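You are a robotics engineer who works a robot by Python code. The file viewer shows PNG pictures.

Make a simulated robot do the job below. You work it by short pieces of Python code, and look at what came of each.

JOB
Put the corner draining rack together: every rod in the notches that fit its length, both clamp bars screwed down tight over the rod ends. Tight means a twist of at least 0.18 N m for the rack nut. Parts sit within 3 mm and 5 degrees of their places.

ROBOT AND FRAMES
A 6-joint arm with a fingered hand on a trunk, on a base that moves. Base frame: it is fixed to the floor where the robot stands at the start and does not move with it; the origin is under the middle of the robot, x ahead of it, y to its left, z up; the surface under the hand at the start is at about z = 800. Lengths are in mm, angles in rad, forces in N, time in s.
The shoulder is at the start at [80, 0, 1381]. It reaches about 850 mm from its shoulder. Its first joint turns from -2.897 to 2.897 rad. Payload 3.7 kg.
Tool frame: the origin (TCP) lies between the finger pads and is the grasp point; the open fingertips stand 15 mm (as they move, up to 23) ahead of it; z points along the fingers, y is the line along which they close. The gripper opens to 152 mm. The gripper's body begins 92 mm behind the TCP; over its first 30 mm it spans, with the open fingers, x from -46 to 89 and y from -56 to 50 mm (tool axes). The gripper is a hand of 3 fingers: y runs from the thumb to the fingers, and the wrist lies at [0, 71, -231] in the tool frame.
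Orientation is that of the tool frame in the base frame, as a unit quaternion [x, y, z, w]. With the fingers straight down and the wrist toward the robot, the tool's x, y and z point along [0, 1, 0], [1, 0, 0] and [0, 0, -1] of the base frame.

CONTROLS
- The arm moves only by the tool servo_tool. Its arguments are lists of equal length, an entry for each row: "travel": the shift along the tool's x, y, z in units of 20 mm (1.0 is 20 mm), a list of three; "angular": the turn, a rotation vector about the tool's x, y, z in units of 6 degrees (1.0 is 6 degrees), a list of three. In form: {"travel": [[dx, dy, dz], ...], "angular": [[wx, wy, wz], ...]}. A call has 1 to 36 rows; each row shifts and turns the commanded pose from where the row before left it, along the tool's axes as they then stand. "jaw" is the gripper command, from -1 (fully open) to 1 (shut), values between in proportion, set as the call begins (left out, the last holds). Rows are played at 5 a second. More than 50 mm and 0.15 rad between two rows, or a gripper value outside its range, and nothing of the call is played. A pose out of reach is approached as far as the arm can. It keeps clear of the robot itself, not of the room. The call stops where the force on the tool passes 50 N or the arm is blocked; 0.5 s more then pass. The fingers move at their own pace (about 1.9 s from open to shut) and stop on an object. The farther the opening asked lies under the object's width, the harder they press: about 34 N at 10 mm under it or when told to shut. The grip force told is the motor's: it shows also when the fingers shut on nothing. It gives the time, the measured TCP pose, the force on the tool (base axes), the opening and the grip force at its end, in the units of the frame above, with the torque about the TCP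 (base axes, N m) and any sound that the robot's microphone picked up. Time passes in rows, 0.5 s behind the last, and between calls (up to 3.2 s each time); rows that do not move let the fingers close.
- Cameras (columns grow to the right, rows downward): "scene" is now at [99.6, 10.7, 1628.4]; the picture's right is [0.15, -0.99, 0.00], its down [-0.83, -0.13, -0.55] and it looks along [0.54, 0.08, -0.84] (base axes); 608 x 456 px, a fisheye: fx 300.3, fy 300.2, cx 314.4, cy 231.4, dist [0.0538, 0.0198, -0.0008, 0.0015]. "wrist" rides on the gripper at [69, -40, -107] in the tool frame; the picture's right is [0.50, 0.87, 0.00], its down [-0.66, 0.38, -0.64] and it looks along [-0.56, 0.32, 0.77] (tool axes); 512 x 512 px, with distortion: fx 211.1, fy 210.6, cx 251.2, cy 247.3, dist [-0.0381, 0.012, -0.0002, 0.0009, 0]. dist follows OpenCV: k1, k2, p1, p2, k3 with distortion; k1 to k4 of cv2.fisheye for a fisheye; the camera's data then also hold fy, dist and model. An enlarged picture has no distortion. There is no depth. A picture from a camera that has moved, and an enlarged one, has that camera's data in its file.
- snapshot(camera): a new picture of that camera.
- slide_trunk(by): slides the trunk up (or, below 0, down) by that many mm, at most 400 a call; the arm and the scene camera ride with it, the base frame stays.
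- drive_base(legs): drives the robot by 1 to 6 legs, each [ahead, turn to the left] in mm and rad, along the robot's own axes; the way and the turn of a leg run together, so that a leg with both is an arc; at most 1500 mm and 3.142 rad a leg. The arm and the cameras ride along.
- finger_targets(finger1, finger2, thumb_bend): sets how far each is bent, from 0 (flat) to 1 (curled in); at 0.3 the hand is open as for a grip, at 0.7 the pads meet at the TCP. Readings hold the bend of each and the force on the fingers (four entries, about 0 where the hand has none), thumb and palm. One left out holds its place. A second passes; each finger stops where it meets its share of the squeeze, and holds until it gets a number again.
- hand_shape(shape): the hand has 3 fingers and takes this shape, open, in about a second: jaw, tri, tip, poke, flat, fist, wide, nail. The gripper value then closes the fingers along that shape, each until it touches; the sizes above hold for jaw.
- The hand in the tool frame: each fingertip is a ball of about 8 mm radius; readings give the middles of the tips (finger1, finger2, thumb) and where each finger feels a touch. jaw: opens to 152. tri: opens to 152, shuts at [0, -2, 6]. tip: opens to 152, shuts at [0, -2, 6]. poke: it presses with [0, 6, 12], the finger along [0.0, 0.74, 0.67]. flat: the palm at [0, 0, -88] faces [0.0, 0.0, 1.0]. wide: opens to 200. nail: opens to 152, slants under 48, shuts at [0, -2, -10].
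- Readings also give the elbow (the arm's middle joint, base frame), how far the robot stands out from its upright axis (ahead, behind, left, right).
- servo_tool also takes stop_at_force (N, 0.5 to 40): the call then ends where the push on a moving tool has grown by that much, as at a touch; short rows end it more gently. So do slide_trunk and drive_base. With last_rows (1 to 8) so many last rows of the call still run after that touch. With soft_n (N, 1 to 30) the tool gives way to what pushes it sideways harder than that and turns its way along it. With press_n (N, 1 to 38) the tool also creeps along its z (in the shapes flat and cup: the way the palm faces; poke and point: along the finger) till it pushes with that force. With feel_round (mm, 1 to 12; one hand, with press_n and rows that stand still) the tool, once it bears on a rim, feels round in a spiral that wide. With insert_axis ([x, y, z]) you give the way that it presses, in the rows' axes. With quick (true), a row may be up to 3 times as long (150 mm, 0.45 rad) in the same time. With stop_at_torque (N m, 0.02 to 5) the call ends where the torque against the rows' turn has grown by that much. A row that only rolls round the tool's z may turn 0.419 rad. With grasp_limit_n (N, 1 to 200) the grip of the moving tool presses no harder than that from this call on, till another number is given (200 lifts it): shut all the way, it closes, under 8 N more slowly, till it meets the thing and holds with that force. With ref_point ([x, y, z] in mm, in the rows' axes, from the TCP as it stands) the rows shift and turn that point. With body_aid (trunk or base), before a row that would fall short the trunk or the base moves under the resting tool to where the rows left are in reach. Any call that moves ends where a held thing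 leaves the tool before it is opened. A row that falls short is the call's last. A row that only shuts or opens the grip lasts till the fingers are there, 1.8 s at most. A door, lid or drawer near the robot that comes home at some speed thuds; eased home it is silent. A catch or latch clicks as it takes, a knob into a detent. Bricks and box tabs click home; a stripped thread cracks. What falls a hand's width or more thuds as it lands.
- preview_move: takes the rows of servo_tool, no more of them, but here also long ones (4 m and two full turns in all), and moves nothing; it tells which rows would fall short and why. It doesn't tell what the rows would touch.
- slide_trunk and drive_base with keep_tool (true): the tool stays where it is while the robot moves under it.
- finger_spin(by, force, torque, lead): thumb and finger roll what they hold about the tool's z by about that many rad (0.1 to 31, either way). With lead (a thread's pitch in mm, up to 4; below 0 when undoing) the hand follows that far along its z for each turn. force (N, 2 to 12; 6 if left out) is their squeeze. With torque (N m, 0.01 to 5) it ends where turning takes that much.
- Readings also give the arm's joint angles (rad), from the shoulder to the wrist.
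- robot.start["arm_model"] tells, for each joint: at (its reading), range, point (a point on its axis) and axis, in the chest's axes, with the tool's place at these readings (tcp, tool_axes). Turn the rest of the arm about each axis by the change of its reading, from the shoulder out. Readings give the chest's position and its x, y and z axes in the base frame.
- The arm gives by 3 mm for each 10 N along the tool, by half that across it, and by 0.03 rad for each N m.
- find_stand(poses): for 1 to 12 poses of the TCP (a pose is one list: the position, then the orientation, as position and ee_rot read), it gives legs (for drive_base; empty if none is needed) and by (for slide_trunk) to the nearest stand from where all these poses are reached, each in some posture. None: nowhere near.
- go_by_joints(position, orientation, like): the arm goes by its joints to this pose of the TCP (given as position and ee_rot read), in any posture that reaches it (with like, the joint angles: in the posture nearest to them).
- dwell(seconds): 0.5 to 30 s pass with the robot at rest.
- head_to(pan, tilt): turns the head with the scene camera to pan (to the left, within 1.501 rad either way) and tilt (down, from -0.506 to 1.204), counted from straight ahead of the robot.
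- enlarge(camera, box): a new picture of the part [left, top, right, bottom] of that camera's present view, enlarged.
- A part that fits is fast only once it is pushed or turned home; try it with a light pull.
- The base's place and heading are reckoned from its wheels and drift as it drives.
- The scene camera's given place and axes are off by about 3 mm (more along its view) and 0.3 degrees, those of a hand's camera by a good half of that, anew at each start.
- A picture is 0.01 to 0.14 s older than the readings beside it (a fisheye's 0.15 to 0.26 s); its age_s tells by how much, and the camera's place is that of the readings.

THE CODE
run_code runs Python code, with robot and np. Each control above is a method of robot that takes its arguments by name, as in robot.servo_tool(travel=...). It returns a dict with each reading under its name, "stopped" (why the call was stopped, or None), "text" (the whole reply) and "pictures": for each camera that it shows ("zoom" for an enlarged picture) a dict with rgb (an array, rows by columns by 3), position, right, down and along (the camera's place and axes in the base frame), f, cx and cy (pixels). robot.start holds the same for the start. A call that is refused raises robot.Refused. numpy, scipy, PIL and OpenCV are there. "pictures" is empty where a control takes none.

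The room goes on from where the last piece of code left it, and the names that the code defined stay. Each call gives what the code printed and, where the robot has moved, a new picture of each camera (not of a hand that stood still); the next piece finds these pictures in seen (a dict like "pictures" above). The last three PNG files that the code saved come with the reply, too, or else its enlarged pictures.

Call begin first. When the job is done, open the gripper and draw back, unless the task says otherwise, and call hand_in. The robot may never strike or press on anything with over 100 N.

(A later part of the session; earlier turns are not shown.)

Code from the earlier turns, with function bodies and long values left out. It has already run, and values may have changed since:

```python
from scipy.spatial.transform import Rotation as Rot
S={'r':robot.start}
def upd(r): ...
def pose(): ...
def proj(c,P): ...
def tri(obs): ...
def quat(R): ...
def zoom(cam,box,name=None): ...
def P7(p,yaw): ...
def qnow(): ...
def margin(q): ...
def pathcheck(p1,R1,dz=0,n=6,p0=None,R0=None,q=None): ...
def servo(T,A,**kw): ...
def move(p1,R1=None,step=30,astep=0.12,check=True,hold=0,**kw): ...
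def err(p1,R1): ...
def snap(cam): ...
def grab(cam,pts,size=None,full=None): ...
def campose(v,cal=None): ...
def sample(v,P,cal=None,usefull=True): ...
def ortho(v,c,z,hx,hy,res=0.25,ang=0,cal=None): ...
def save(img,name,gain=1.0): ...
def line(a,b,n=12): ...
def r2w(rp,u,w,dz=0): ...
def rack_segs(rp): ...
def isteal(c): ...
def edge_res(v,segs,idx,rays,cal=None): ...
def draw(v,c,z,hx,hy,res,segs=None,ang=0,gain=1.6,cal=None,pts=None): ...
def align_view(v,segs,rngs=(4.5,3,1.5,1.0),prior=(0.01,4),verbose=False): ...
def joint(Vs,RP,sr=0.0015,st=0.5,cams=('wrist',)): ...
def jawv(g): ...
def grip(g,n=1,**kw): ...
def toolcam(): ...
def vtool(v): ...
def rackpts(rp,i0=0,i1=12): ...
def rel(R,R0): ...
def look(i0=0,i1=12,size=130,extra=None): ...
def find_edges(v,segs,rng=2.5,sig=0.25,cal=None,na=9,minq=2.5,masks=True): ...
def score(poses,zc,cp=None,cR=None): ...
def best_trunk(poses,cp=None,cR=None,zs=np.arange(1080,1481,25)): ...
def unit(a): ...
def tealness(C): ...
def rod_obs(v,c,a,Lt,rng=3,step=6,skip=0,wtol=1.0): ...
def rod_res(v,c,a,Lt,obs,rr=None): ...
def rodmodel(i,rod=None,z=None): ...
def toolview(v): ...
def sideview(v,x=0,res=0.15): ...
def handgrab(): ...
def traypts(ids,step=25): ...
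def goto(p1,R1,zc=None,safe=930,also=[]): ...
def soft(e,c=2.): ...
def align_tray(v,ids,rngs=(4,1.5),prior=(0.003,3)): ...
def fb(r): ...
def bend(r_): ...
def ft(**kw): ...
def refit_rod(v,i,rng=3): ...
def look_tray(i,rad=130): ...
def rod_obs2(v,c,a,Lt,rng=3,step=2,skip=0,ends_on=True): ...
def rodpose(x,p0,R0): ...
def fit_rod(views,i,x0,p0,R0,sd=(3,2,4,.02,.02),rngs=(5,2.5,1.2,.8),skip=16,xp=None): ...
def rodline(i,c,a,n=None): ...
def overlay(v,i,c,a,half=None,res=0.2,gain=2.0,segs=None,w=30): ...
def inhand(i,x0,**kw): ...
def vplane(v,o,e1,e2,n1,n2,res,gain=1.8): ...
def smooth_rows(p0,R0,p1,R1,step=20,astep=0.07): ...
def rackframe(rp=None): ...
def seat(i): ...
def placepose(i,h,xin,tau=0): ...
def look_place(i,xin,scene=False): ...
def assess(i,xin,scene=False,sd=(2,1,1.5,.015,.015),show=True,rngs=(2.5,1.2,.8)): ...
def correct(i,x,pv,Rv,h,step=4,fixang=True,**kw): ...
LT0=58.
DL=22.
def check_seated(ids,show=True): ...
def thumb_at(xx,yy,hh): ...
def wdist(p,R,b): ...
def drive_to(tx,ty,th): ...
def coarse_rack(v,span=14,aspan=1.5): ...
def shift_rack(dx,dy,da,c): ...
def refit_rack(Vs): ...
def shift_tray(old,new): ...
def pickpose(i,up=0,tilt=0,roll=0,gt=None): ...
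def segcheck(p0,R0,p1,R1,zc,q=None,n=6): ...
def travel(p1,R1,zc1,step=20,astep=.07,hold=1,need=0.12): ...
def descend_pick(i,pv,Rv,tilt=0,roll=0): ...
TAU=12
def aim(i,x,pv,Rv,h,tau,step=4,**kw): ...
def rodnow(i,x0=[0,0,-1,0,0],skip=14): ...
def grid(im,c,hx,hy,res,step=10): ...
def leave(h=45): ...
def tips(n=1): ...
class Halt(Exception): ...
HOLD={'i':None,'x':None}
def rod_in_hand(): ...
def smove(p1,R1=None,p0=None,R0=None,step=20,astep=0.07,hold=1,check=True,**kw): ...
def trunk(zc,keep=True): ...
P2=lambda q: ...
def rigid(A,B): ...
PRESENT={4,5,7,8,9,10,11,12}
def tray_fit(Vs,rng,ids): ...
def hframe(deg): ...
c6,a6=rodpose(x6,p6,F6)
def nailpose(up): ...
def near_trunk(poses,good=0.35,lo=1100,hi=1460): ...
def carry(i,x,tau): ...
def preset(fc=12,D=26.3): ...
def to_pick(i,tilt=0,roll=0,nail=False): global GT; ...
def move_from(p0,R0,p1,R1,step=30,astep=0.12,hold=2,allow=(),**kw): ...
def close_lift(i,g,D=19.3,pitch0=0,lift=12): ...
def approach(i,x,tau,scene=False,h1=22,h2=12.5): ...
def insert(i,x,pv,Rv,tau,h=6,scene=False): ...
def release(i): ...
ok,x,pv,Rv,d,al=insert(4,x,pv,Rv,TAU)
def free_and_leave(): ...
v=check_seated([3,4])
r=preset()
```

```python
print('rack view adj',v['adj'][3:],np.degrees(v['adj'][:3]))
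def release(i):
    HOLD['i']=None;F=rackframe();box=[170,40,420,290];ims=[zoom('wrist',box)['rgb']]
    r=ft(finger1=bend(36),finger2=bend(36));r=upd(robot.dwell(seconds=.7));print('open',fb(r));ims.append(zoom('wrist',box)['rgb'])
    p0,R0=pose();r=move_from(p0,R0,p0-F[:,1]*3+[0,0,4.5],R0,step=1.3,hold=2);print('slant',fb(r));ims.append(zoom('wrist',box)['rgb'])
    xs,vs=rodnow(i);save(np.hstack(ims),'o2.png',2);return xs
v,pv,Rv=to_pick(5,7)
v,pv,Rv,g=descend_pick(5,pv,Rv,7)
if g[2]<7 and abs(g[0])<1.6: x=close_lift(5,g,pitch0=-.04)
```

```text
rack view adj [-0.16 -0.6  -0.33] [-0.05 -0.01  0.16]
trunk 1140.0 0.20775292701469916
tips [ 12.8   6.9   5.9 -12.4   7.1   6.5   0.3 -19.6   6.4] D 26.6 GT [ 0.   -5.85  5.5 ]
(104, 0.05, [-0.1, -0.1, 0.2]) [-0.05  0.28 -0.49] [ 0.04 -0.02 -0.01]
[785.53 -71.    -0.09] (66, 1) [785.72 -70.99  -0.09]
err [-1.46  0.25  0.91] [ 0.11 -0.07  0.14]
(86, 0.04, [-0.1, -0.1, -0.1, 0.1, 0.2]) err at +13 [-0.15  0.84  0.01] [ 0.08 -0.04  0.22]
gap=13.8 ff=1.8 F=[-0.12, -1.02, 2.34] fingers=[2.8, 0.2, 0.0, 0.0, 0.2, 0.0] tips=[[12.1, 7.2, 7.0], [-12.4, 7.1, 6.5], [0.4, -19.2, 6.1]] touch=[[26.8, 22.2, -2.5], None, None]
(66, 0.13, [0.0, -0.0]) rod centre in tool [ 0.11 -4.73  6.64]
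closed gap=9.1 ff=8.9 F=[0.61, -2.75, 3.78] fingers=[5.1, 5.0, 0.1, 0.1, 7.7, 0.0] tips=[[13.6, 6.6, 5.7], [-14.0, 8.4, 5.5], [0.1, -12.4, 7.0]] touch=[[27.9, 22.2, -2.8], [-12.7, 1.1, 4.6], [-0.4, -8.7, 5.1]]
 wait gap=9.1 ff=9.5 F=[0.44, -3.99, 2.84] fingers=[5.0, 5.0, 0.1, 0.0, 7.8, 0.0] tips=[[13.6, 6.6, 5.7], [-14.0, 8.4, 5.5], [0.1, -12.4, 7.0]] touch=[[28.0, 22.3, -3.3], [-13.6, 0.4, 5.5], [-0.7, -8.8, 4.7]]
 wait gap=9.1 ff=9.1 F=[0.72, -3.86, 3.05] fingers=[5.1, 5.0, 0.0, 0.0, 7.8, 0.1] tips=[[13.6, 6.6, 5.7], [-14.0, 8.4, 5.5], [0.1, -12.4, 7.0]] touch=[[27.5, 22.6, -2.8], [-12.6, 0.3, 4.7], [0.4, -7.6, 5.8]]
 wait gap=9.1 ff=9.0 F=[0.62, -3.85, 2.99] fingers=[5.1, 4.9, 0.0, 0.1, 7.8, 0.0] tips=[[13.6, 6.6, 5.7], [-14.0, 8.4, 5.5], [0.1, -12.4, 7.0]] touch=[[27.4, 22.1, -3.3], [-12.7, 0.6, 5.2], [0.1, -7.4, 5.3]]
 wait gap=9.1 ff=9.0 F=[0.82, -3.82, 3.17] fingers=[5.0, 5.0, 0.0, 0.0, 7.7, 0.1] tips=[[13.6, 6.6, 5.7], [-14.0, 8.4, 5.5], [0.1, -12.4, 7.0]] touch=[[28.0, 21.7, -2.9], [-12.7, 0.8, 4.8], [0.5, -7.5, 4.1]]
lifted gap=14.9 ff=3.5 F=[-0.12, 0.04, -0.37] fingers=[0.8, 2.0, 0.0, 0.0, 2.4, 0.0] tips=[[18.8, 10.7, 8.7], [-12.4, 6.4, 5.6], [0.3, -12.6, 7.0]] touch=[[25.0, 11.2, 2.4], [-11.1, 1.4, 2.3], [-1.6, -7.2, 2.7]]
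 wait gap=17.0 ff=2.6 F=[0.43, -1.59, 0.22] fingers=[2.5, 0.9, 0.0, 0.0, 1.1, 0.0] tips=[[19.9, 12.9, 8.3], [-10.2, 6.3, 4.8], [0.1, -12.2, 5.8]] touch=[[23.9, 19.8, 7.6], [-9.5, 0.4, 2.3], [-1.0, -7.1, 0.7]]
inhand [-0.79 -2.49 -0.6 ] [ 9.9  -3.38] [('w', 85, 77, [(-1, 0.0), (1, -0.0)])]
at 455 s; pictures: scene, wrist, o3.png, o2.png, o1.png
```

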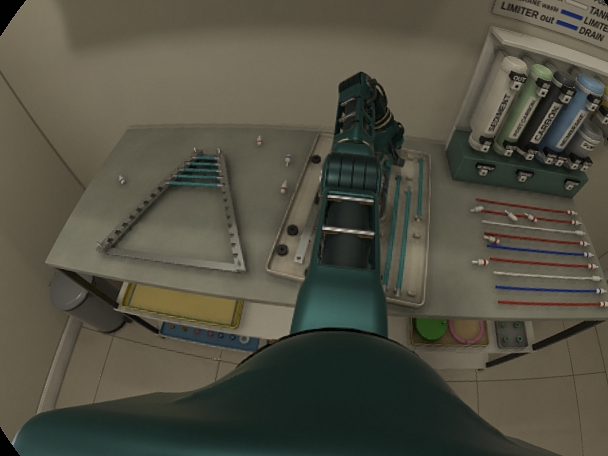

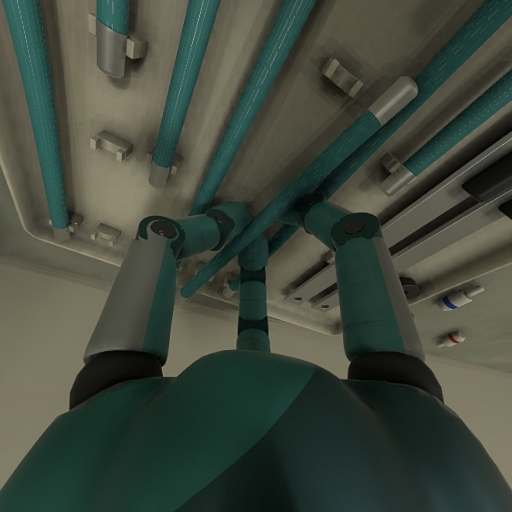

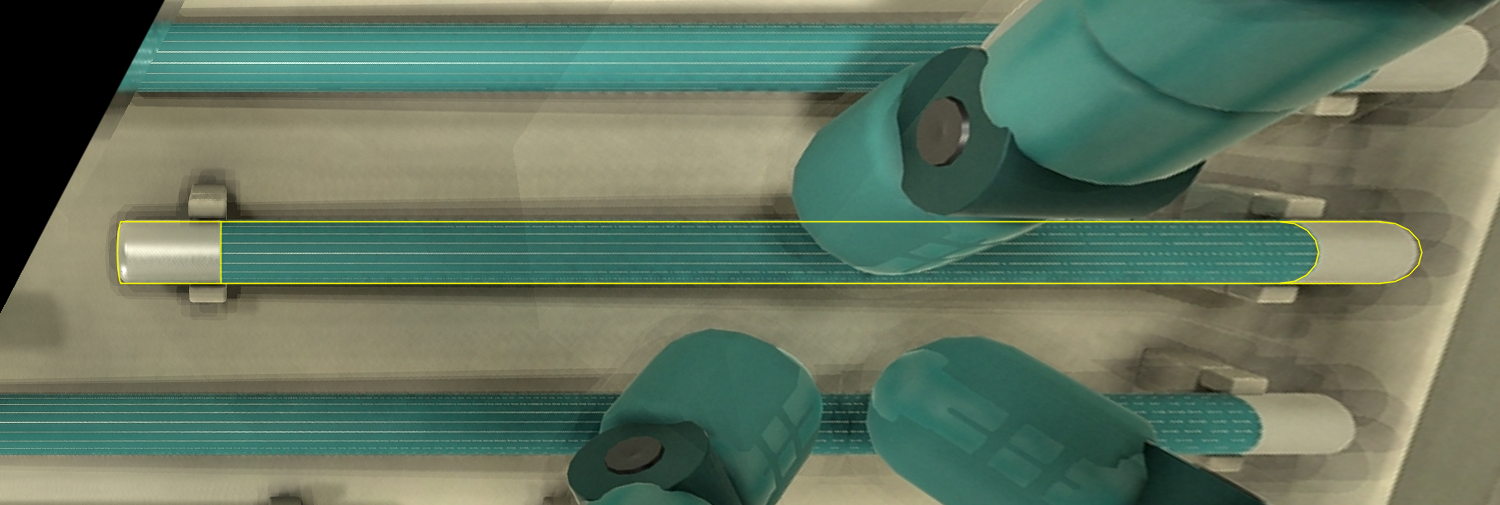

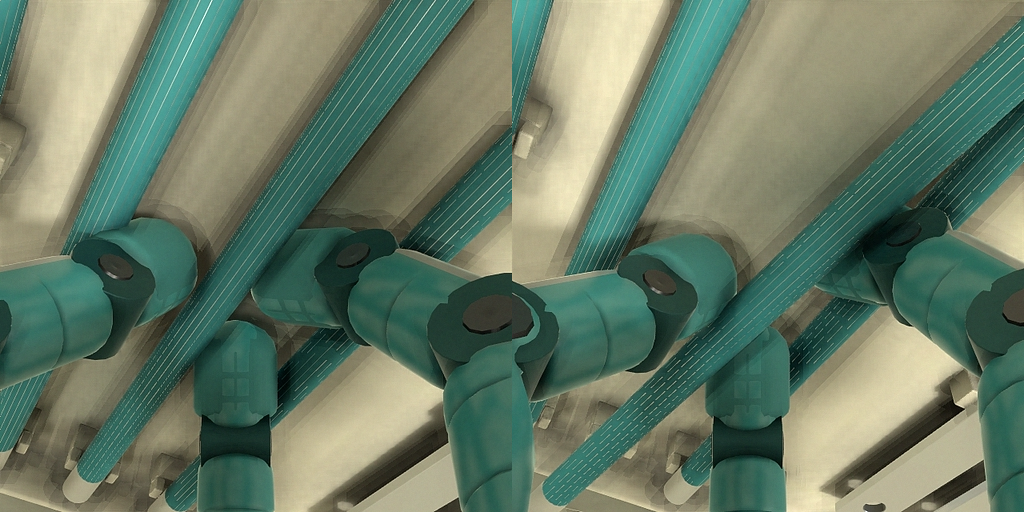

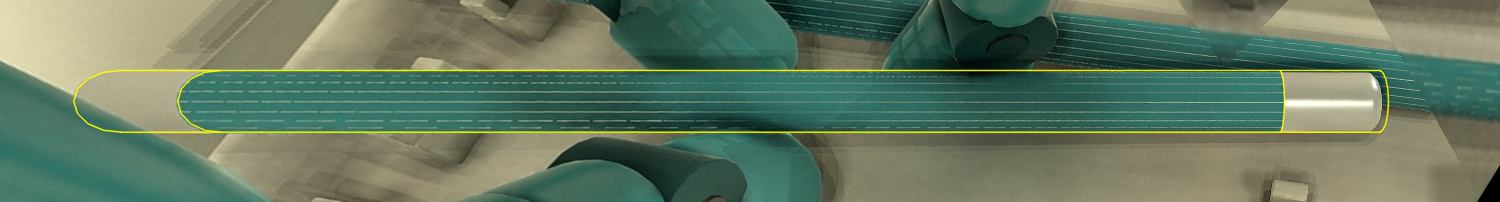

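```python
p0,R0=pose()
for k in range(5):
    p1,_=pose();r=move_from(p1,R0,np.r_[p1[:2],p0[2]+12],R0,step=1.5)
    if not r['stopped']: break
print(r['position'],fb(r));r=upd(robot.dwell(seconds=2));print(fb(r))
x,sd,info,v=inhand(5,x*[1,1,1,.5,1],sd=(3,2,3,.1,.1),rngs=(10,8,6,4,2.5,1.2,.8));print('inhand',x[:3],np.degrees(x[3:]),info)
save(overlay(v,5,*rodpose(x,np.zeros(3),np.eye(3)),res=.17,w=25),'o1.png')
```

```text
[786.6, -66.3, 844.5] gap=21.2 ff=0.3 F=[0.38, -0.11, -0.05] fingers=[0.1, 0.6, 0.1, 0.0, 0.7, 0.0] tips=[[25.4, 14.1, 9.8], [-10.2, 6.3, 4.8], [0.1, -10.8, 6.7]] touch=[None, [-9.8, -0.5, 0.6], [-1.3, -6.3, 0.3]]
gap=20.7 ff=1.1 F=[-0.12, -0.02, -0.51] fingers=[0.0, 0.6, 0.0, 0.0, 0.7, 0.0] tips=[[25.4, 14.1, 9.8], [-10.2, 6.3, 4.8], [0.0, -11.1, 4.3]] touch=[None, [-9.9, 1.1, 0.2], [-1.1, -5.7, 0.5]]
inhand [-0.51 -1.43 -1.94] [9.24 3.11] [('w', 80, 79, [(-1, 0.0), (1, -0.0)])]
at 459 s; pictures: scene, wrist, o1.png
```

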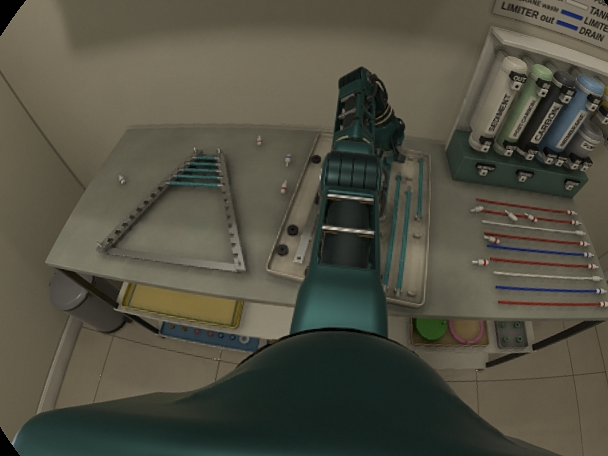

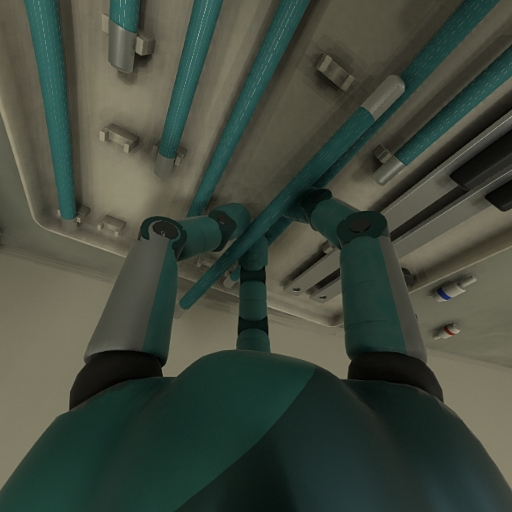

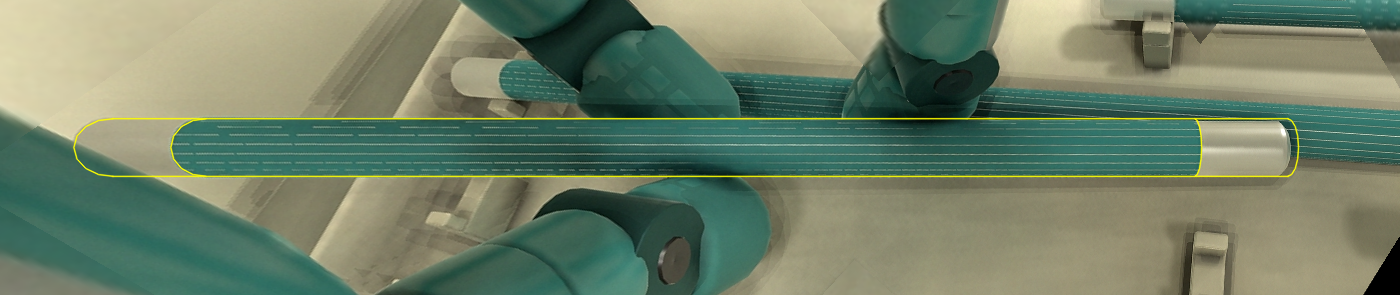

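```python
for c in (24,19,15,12.5):
    r=ft(finger1=bend(c));print(c,r['stopped'],fb(r))
r=upd(robot.dwell(seconds=2));print(fb(r))
x,sd,info,v=inhand(5,x*[1,1,1,.2,.5],sd=(3,2,3,.1,.1),rngs=(10,8,6,4,2.5,1.2,.8));print('inhand',x[:3],np.degrees(x[3:]),info)
save(overlay(v,5,*rodpose(x,np.zeros(3),np.eye(3)),res=.17,w=25),'o1.png')
```

```text
24 None gap=17.7 ff=1.3 F=[0.05, 0.01, -0.37] fingers=[0.9, 0.2, 0.0, 0.0, 1.0, 0.1] tips=[[22.8, 13.2, 7.3], [-10.2, 6.3, 4.8], [0.2, -8.7, 4.0]] touch=[[24.0, 6.9, 5.1], None, [1.0, -4.0, -0.8]]
19 None gap=12.0 ff=2.6 F=[0.19, 0.4, -0.31] fingers=[2.6, 0.0, 0.0, 0.0, 2.0, 0.1] tips=[[17.4, 10.0, 6.3], [-10.1, 5.9, 5.3], [-0.7, -10.2, 4.4]] touch=[[20.4, 4.5, 3.2], None, [0.7, -6.2, -1.8]]
15 None gap=6.6 ff=0.5 F=[-0.01, 0.31, -0.52] fingers=[0.4, 0.1, 0.0, 0.0, 0.0, 0.0] tips=[[15.3, 9.4, 7.5], [-10.1, 5.9, 5.3], [0.4, -4.3, 2.6]] touch=[[24.2, 6.5, -2.7], None, None]
12.5 None gap=6.6 ff=1.1 F=[0.05, 0.22, -0.27] fingers=[0.7, 0.1, 0.1, 0.0, 0.6, 0.1] tips=[[11.4, 6.8, 5.0], [-10.1, 5.9, 5.3], [-0.1, -12.6, 5.8]] touch=[[17.1, 1.4, -0.2], None, [-0.1, -9.8, -3.4]]
gap=7.2 ff=1.3 F=[0.04, 0.03, -0.12] fingers=[1.3, 0.1, 0.1, 0.1, 1.0, 0.0] tips=[[12.2, 7.1, 6.7], [-10.1, 5.9, 5.3], [-0.5, -11.5, 5.8]] touch=[[17.0, 3.2, 1.2], None, [-0.8, -8.1, -3.0]]
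inhand [ 0.27 -3.98 -2.2 ] [ 7.19 12.81] [('w', 86, 86, [])]
at 466 s; pictures: scene, wrist, o1.png
```

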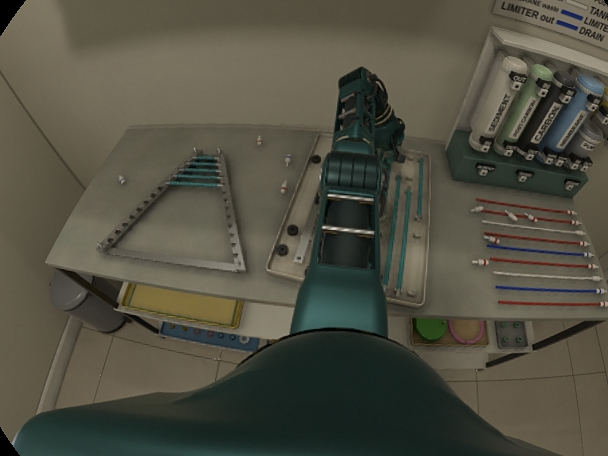

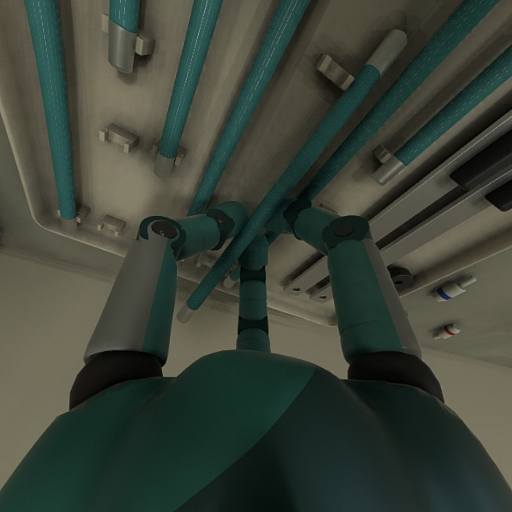

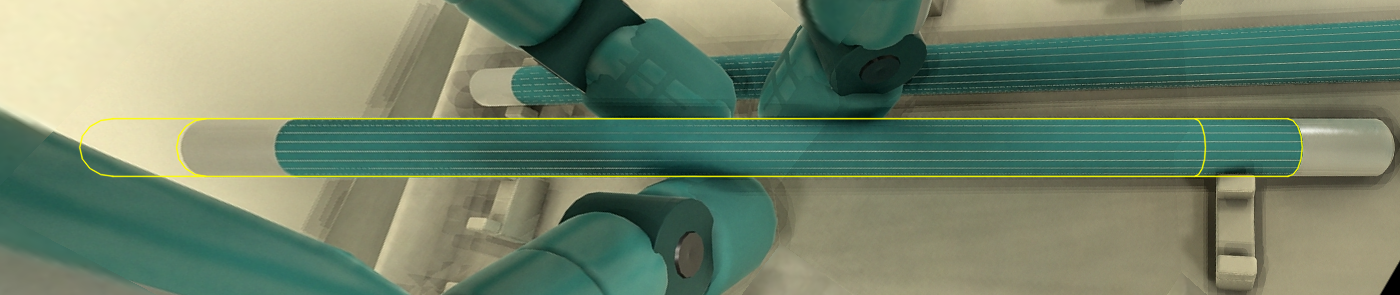

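```python
PRESENT.discard(5)
c,a=rodpose(np.array([17.3,-1.8,1.7,.125,.227]),*pose())
v=align_tray(grab('wrist',np.r_[rodline(5,c,a),traypts([8,11,12,9])[np.abs(traypts([8,11,12,9])[:,0]-750)<130]],size=140),[8,11,12,9,10,7]);print(v['q'],v['adj'][3:]);pv,Rv=vtool(v)
x,sdv,info=fit_rod([v],5,[17.3,-1.8,1.7,.125,.227],pv,Rv,sd=(3,2,3,.05,.05),rngs=(4,2.5,1.2,.8));print(x[:3],np.degrees(x[3:]),sdv[:3],info)
c,a=rodpose(x,pv,Rv);print('centre',c,'near end',c+100*a,'far end',c-100*a,'pitch',np.degrees(np.arcsin(a[2])),'heading',np.degrees(np.arctan2(-a[1],-a[0])))
print('lane c3 at x=690:',rodmodel(5)[0]-rodmodel(5)[1]*95,'rod 11 there',rodmodel(11)[0]-rodmodel(11)[1]*32,'rod6 far end',c6+a6*111)
save(overlay(v,5,c,a,res=.17,w=35),'o1.png');save(zoom('wrist',[300,10,440,150])['rgb'],'o2.png',2)
```

```text
(70, 0.26, [0.0, -0.0]) [-0.24  0.35 -0.96]
[16.66 -1.7   1.99] [ 7.66 14.01] [0.62 0.19 0.42] [('w', 92, 92, [(-1, -0.0), (1, -0.0)])]
centre [769.41 -65.47 839.81] near end [678.25 -44.03 804.74] far end [860.57 -86.92 874.88] pitch -20.53051660320179 heading -13.237896184233392
lane c3 at x=690: [690.95 -62.68 816.6 ] rod 11 there [690.66 -32.75 816.6 ] rod6 far end [665.23 -53.65 823.16]
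at 466 s; pictures: o1.png, o2.png
```

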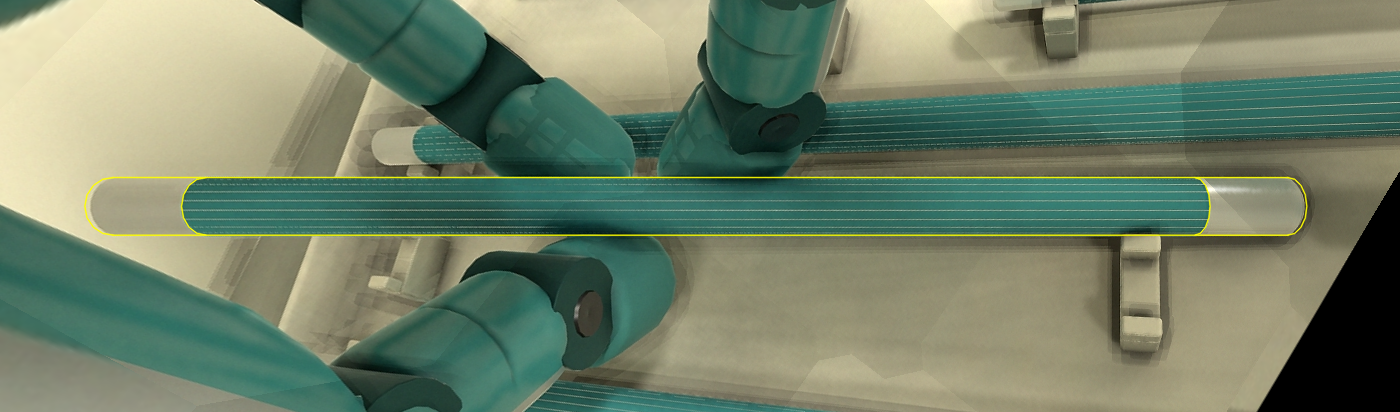

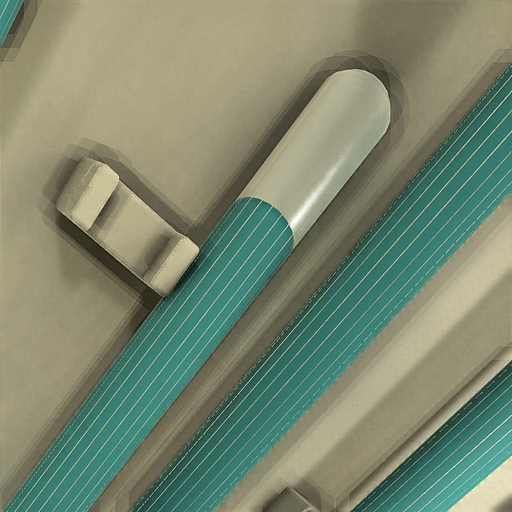

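```python
def state5(x,show=True):
    c,a=rodpose(x,*pose())
    ids=[j for j in (8,11,12,9,10,7) if j in PRESENT];tp=traypts(ids)
    v=align_tray(grab('wrist',np.r_[rodline(5,c,a),tp[np.abs(tp[:,0]-750)<130]],size=150),ids);pv,Rv=vtool(v)
    x,sdv,info=fit_rod([v],5,x,pv,Rv,sd=(4,2,3,.06,.08),rngs=(7,5,3.9,2.5,1.2,.8));c,a=rodpose(x,pv,Rv)
    print('inhand',x[:3],np.degrees(np.arctan(x[3:])),info,'\n  centre',c,'near end',c+100*a,'pitch',np.degrees(np.arcsin(a[2])).round(1),'heading',np.degrees(np.arctan2(-a[1],-a[0])).round(1),fb(S['r']))
    if show: save(overlay(v,5,c,a,res=.17,w=35),'o1.png')
    return x,c,a,pv,Rv
p0,R0=pose();r=move_from(p0,R0,p0+[0,0,4],R0,step=1)
x,c,a,pv,Rv=state5(x)
```

```text
STOP stopped in row 4: the held thing left the tool; the commanded pose is  [786.1, -66.3, 845.2]
inhand [18.41 -1.9   2.1 ] [ 7.69 13.49] [('w', 96, 92, [(-1, 0.01), (1, -0.01)])] 
  centre [767.21 -65.51 841.05] near end [676.01 -43.87 806.18] pitch -20.4 heading -13.3 gap=9.3 ff=0.1 F=[0.6, 0.9, -1.0] fingers=[0.3, 0.0, 0.0, 0.1, 0.3, 0.0] tips=[[13.6, 6.7, 7.1], [-10.1, 5.9, 5.3], [-0.4, -12.5, 6.7]] touch=[[16.9, 2.5, 1.0], None, [0.0, -9.2, -1.9]]
at 467 s; pictures: scene, wrist, o1.png
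```

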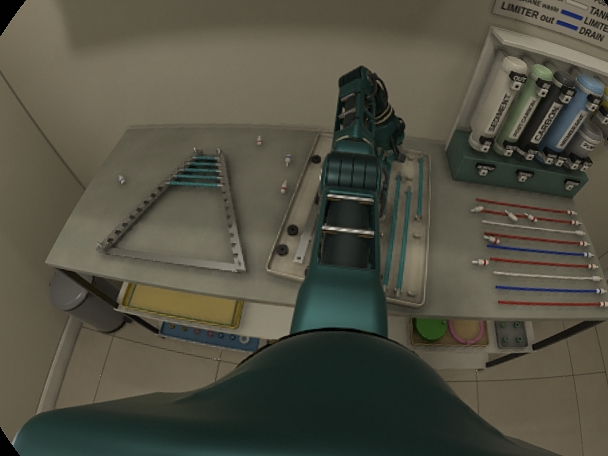

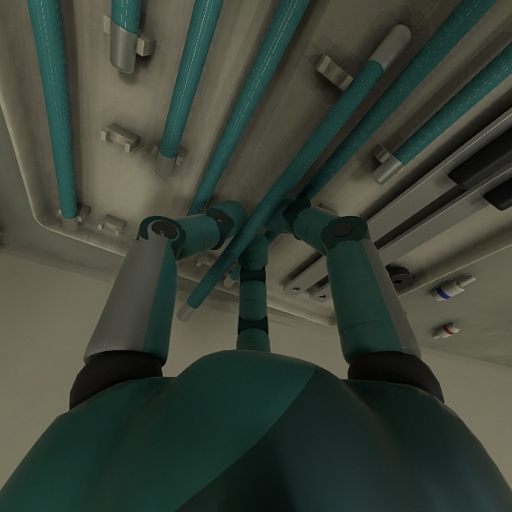

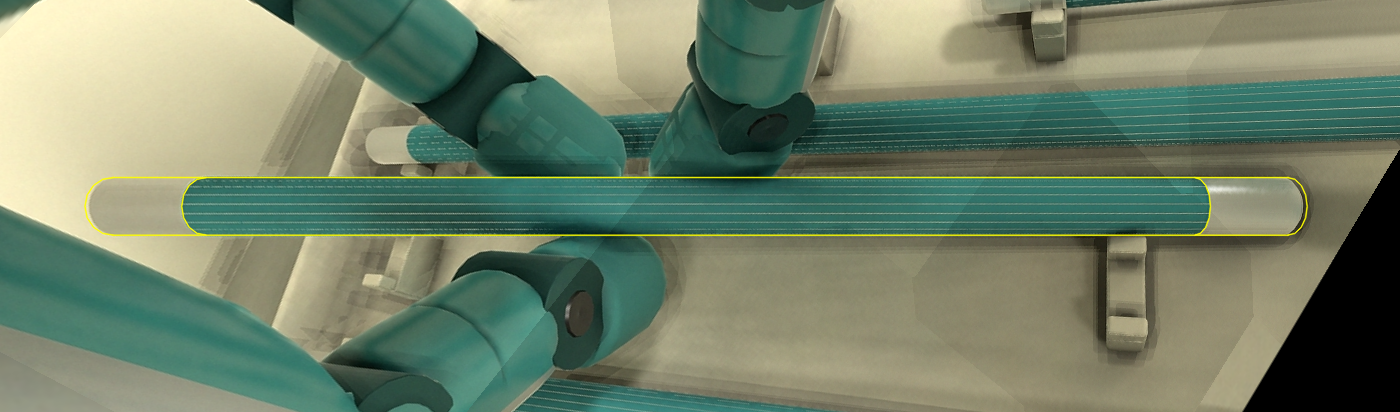

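```python
def steps(dv,step=1.5,R1=None):
    p0,R0=pose();tgt=p0+dv
    for k in range(6):
        p1,Ra=pose()
        r=move_from(p1,Ra,tgt,R0 if R1 is None else R1,step=step,astep=.02,stop_at_force=3)
        if not r['stopped'] or 'changed by' in r['stopped']: break
    return r
r=steps(np.array([-6,1.2,-9.]))
x,c,a,pv,Rv=state5(x+[0,0,0,0,-.08])
r=steps(np.array([-8,1.5,-6.]))
x,c,a,pv,Rv=state5(x+[0,0,0,0,-.05])
```

```text
inhand [19.11 -1.01  0.19] [7.4  9.33] [('w', 99, 97, [(-1, 0.0), (1, -0.0)])] 
  centre [760.66 -63.52 834.38] near end [667.16 -41.9  806.25] pitch -16.3 heading -13.0 gap=8.0 ff=0.5 F=[0.07, -0.16, -0.18] fingers=[0.4, 0.1, 0.0, 0.0, 0.4, 0.1] tips=[[13.2, 7.0, 5.6], [-10.1, 5.9, 5.3], [1.2, -12.0, 6.0]] touch=[[17.9, 2.6, -1.0], None, [0.3, -9.2, -2.4]]
inhand [18.8  -1.01 -0.58] [7.21 5.92] [('w', 94, 90, [(-1, 0.01), (1, -0.0)])] 
  centre [751.75 -61.53 829.42] near end [656.7  -39.95 807.06] pitch -12.9 heading -12.8 gap=7.9 ff=0.3 F=[0.15, 0.27, 0.33] fingers=[0.6, 0.0, 0.0, 0.1, 0.5, 0.1] tips=[[11.3, 6.8, 7.1], [-10.1, 5.9, 5.3], [1.2, -12.0, 6.0]] touch=[[18.0, 3.1, -0.8], None, [1.0, -7.9, -3.6]]
at 472 s; pictures: scene, wrist, o1.png
```

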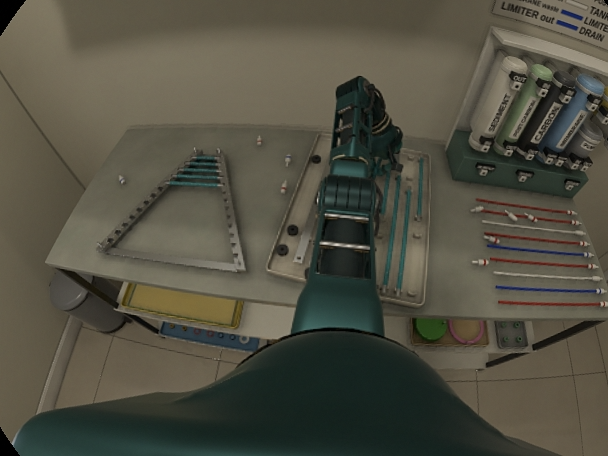

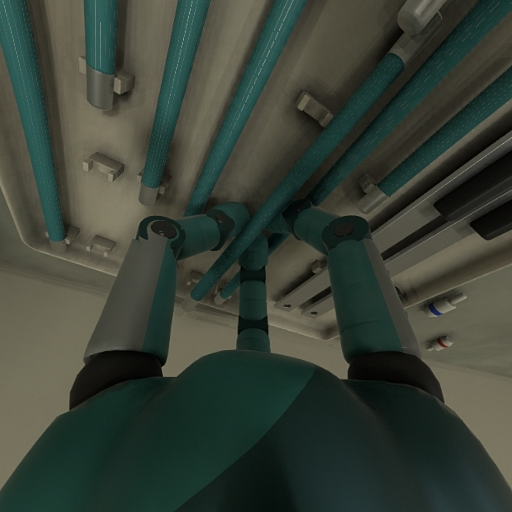

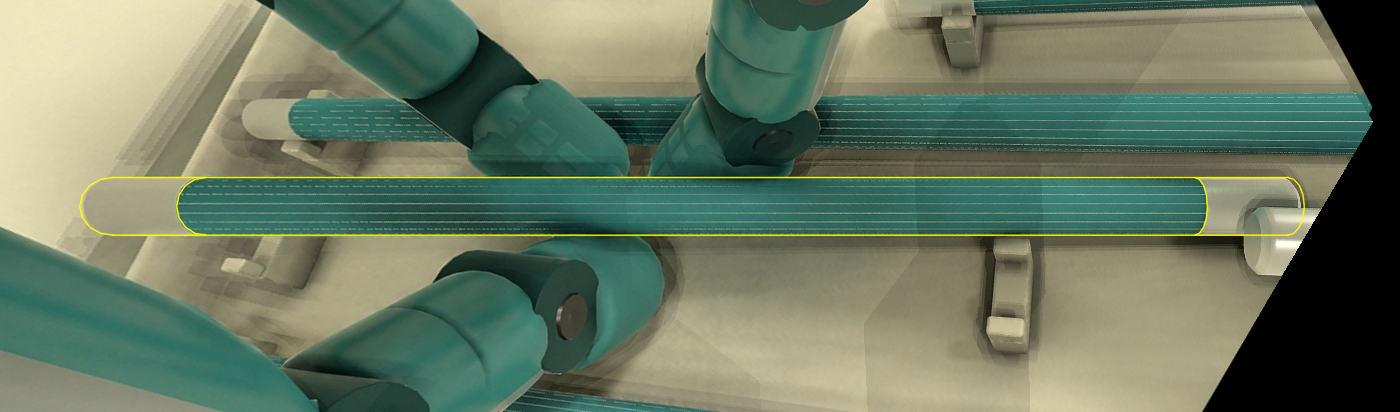

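```python
def yawed(deg): return Rot.from_euler('z',deg,degrees=True).as_matrix()@pose()[1]
r=steps(np.array([7,4,6.]),R1=yawed(2))
x,c,a,pv,Rv=state5(x+[0,0,0,0,.04])
r=steps(np.array([3,16,2.]),R1=yawed(8))
x,c,a,pv,Rv=state5(x)
save(zoom('wrist',[300,0,460,160])['rgb'],'o2.png',2)
```

```text
STOP stopped in row 6: the held thing left the tool; the commanded pose is  [774.8, -60.7, 834.4]
STOP stopped in row 5: the held thing left the tool; the commanded pose is  [779.9, -60.0, 835.1]
inhand [19.88 -1.57  0.89] [4.55 9.25] [('w', 87, 86, [(-1, 0.0), (1, -0.0)])] 
  centre [757.   -58.33 834.29] near end [661.95 -44.42 806.5 ] pitch -16.1 heading -8.3 gap=7.6 ff=0.4 F=[0.05, 0.21, 0.2] fingers=[0.4, 0.0, 0.0, 0.0, 0.3, 0.1] tips=[[11.3, 6.1, 7.4], [-10.1, 5.9, 5.3], [0.0, -13.0, 6.9]] touch=[[15.7, 0.5, -0.1], None, [0.0, -9.5, -1.9]]
STOP stopped in row 4: the held thing left the tool; the commanded pose is  [778.5, -57.2, 838.2]
STOP stopped in row 5: the held thing left the tool; the commanded pose is  [779.5, -52.3, 839.6]
STOP stopped in row 9: the force on the tool changed by as much as was aske [780.8, -43.2, 842.0]
inhand [19.56 -1.08  1.61] [ 0.77 12.84] [('w', 64, 58, [])] 
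  centre [760.66 -44.66 837.14] near end [666.78 -50.61 803.21] pitch -19.8 heading 3.6 gap=5.6 ff=1.3 F=[0.67, -1.03, 4.14] fingers=[2.8, 0.1, 0.0, 0.0, 0.7, 0.1] tips=[[11.7, 7.1, 5.8], [-10.1, 5.9, 5.3], [-0.7, -9.2, 5.7]] touch=[[13.1, 1.3, 12.0], None, [0.5, -6.1, -2.6]]
at 481 s; pictures: scene, wrist, o1.png, o2.png
```

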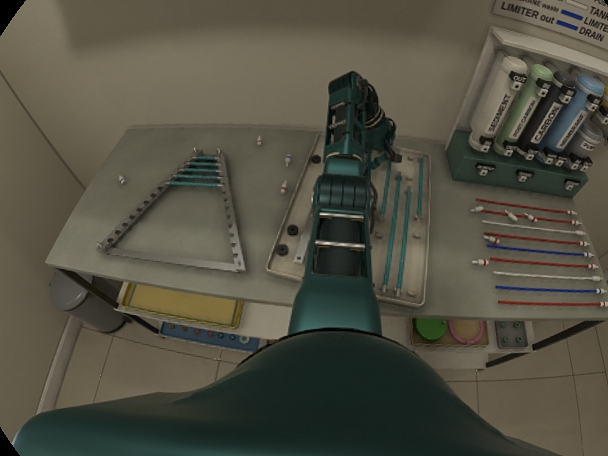

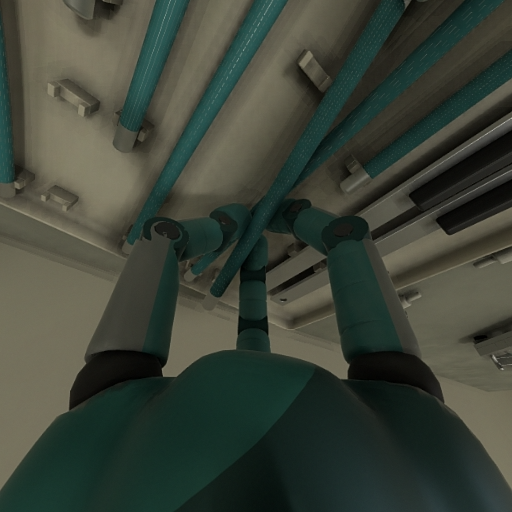

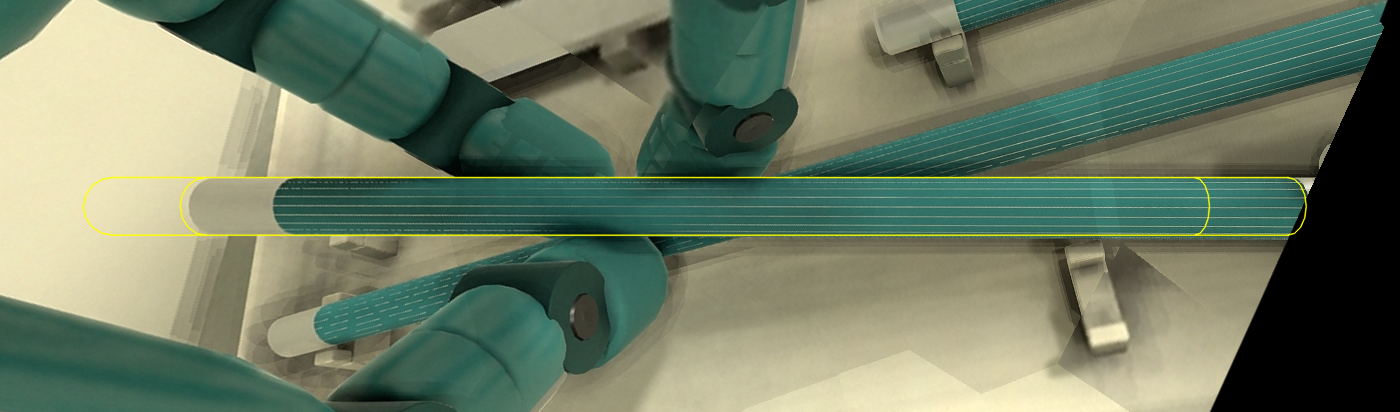

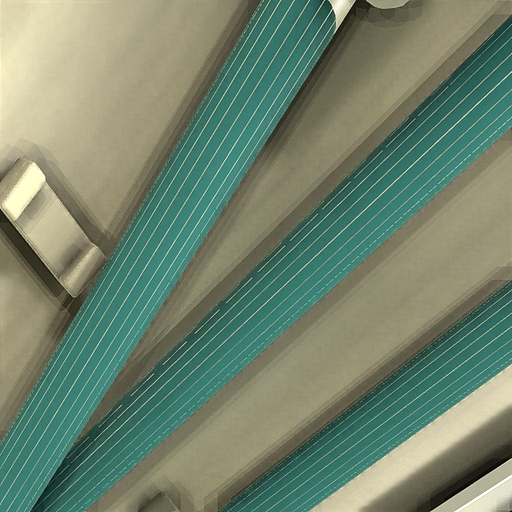

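```python
r=steps(np.array([-2,-1,2.5]))
x,c,a,pv,Rv=state5(x+[16,0,3,0,-.03])
z=zoom('scene',[330,190,390,250]);save(z['rgb'],'o2.png',1.6)
```

```text
inhand [31.54 -2.17  5.01] [ 1.34 10.11] [('w', 67, 66, [(-1, -0.0)])] 
  centre [747.59 -47.78 834.23] near end [652.13 -52.81 804.86] pitch -17.1 heading 3.0 gap=9.8 ff=1.7 F=[0.61, -0.01, 1.8] fingers=[2.8, 0.2, 0.0, 0.0, 0.1, 0.0] tips=[[14.0, 8.6, 8.7], [-10.1, 5.9, 5.3], [0.0, -12.5, 7.3]] touch=[[15.6, 4.1, 17.3], None, None]
at 483 s; pictures: scene, wrist, o1.png, o2.png
```

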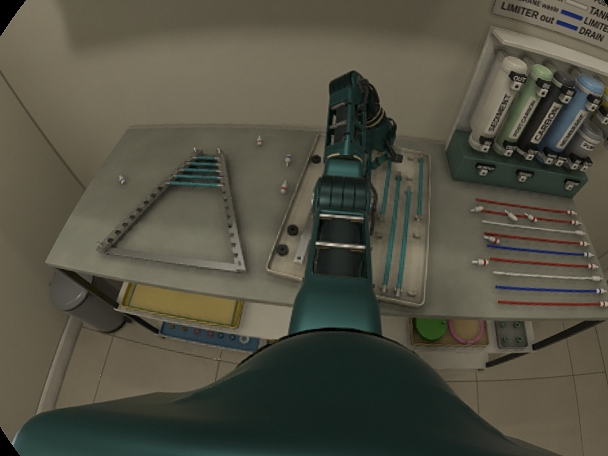

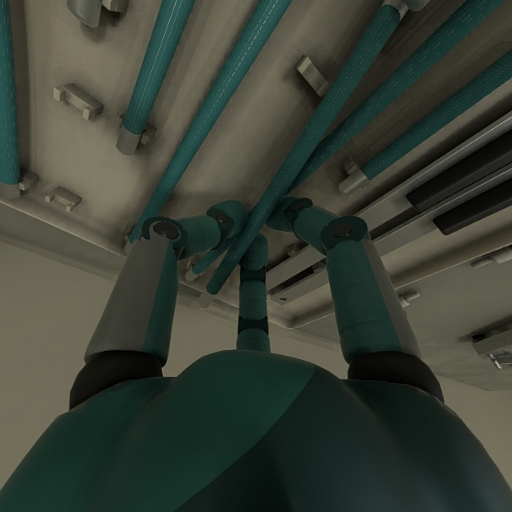

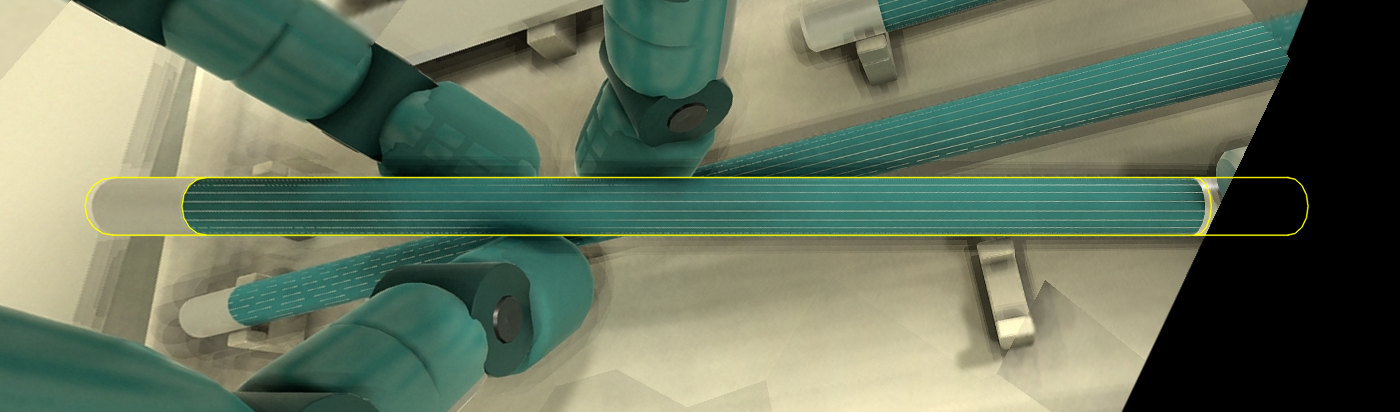

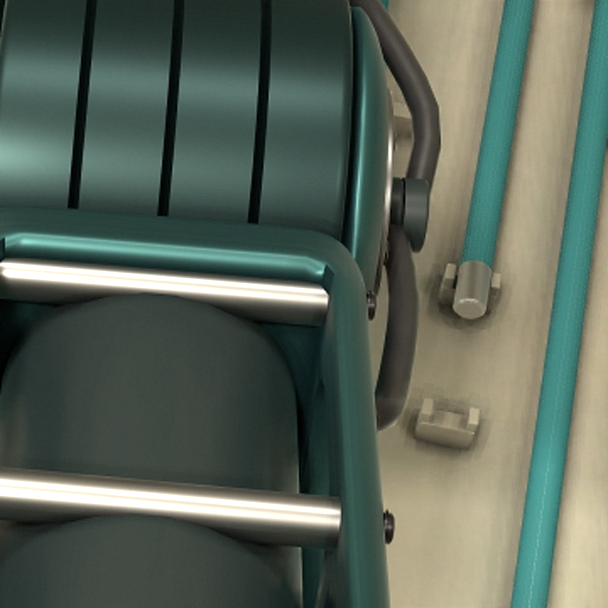

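```python
r=ft(finger1=bend(12));print(fb(r))
r=steps(np.array([-4,-3,5.]))
print(r['position'],fb(r))
r=steps(np.array([-4,-15,0.]),R1=yawed(-8))
x,c,a,pv,Rv=state5(x+[-6,0,-1,0,.05])
```

```text
gap=7.1 ff=0.1 F=[0.17, 0.19, 0.58] fingers=[0.2, 0.0, 0.1, 0.0, 0.1, 0.0] tips=[[10.8, 5.7, 5.5], [-10.1, 5.9, 5.3], [0.1, -12.9, 5.7]] touch=None
[776.0, -46.2, 846.5] gap=8.0 ff=0.2 F=[-0.01, 0.04, -0.16] fingers=[0.4, 0.1, 0.1, 0.0, 0.3, 0.0] tips=[[12.2, 6.8, 5.9], [-10.1, 5.9, 5.3], [0.3, -11.6, 7.4]] touch=[[14.2, 0.8, 1.9], None, [1.8, -8.3, -0.7]]
STOP stopped in row 3: the held thing left the tool; the commanded pose is  [775.7, -47.6, 846.5]
inhand [25.37 -4.66  5.17] [-4.38 12.99] [('w', 81, 80, [(-1, 0.0)])] 
  centre [745.77 -62.74 839.1 ] near end [651.66 -64.03 805.3 ] pitch -19.8 heading 0.8 gap=8.9 ff=0.2 F=[0.28, -0.61, -0.25] fingers=[0.0, 0.3, 0.0, 0.1, 0.2, 0.0] tips=[[12.9, 6.9, 5.9], [-10.1, 5.9, 5.3], [-1.0, -13.4, 6.6]] touch=None
at 490 s; pictures: scene, wrist, o1.png
```

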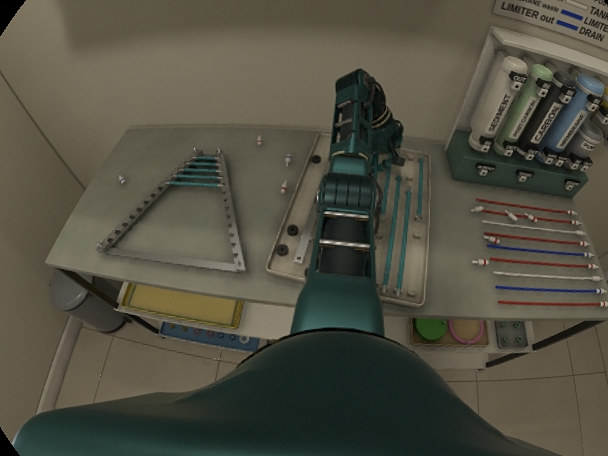

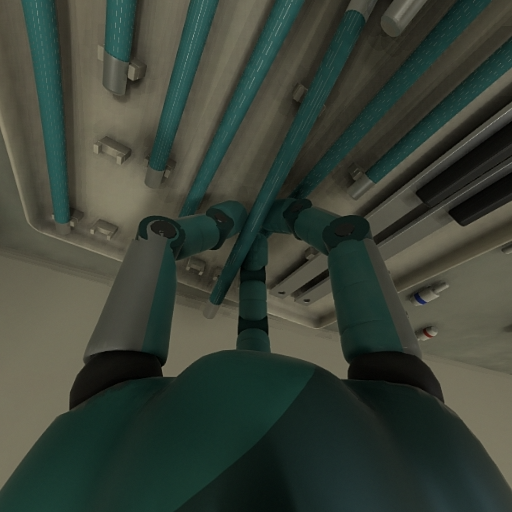

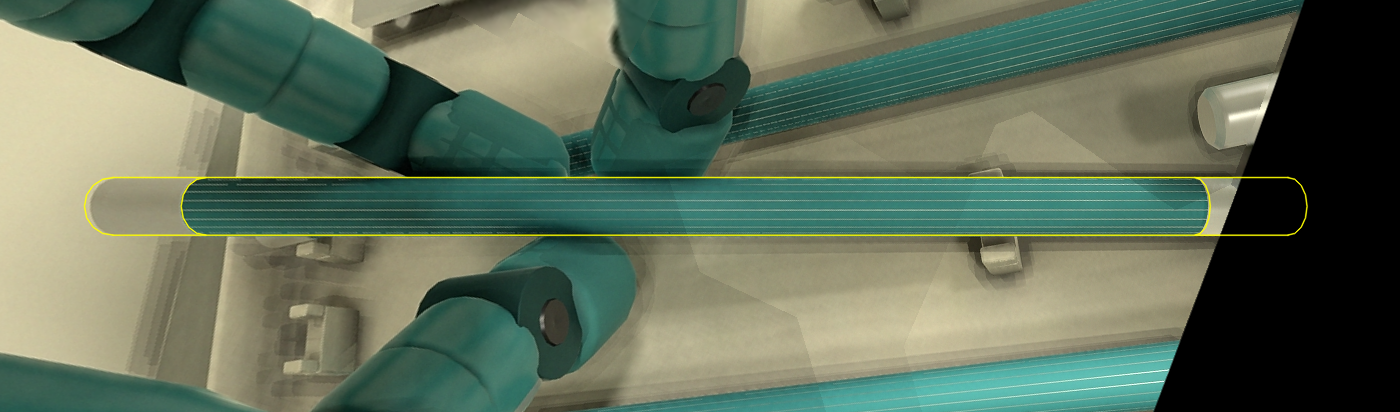

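```python
for k in range(4):
    if x[0]<1.5: break
    s=min(8.5,x[0]);prev=x[0]
    r=steps(a*s+np.array([0,-2.0 if k<2 else 0,0.6]),R1=yawed(-1.5 if k<2 else 0))
    x,c,a,pv,Rv=state5(x+[-s,0,-s*x[4],0,0])
    if prev-x[0]<s*.5: print('did not slide');break
```

```text
inhand [16.7  -3.6   2.68] [-4.54 12.68] [('w', 84, 83, [(-1, 0.0), (1, -0.0)])] 
  centre [746.33 -65.3  839.69] near end [652.07 -64.37 806.33] pitch -19.5 heading -0.6 gap=8.7 ff=0.2 F=[0.27, -0.16, -0.64] fingers=[0.1, 0.3, 0.1, 0.0, 0.2, 0.0] tips=[[12.9, 6.9, 5.9], [-10.1, 5.9, 5.3], [0.1, -12.6, 6.4]] touch=None
inhand [ 7.89 -3.47  1.32] [-4.8  12.45] [('w', 82, 78, [(-1, 0.0), (1, -0.0)])] 
  centre [746.35 -67.37 839.96] near end [652.02 -64.41 806.9 ] pitch -19.3 heading -1.8 gap=9.1 ff=0.8 F=[0.23, -0.23, -0.55] fingers=[0.1, 0.4, 0.1, 0.0, 0.4, 0.0] tips=[[12.9, 6.9, 5.9], [-10.1, 5.9, 5.3], [0.1, -12.6, 6.4]] touch=[None, [-12.4, 1.2, -3.4], [0.3, -8.2, -0.1]]
STOP stopped in row 5: the held thing left the tool; the commanded pose is  [753.2, -65.6, 841.4]
STOP stopped in row 4: the held thing left the tool; the commanded pose is  [749.2, -66.6, 839.7]
STOP stopped in row 4: the held thing left the tool; the commanded pose is  [747.8, -65.6, 839.8]
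inhand [ 0.66 -2.9   0.02] [-3.85 12.23] [('w', 92, 89, [(-1, 0.0), (1, -0.0)])] 
  centre [746.12 -69.3  839.26] near end [651.75 -64.79 806.49] pitch -19.1 heading -2.7 gap=8.2 ff=0.3 F=[-0.02, -0.31, -0.14] fingers=[0.1, 0.2, 0.0, 0.0, 0.3, 0.0] tips=[[12.6, 7.6, 6.1], [-10.1, 5.9, 5.3], [-0.2, -13.1, 5.3]] touch=[None, None, [1.6, -7.7, -0.1]]
at 499 s; pictures: scene, wrist, o1.png
```

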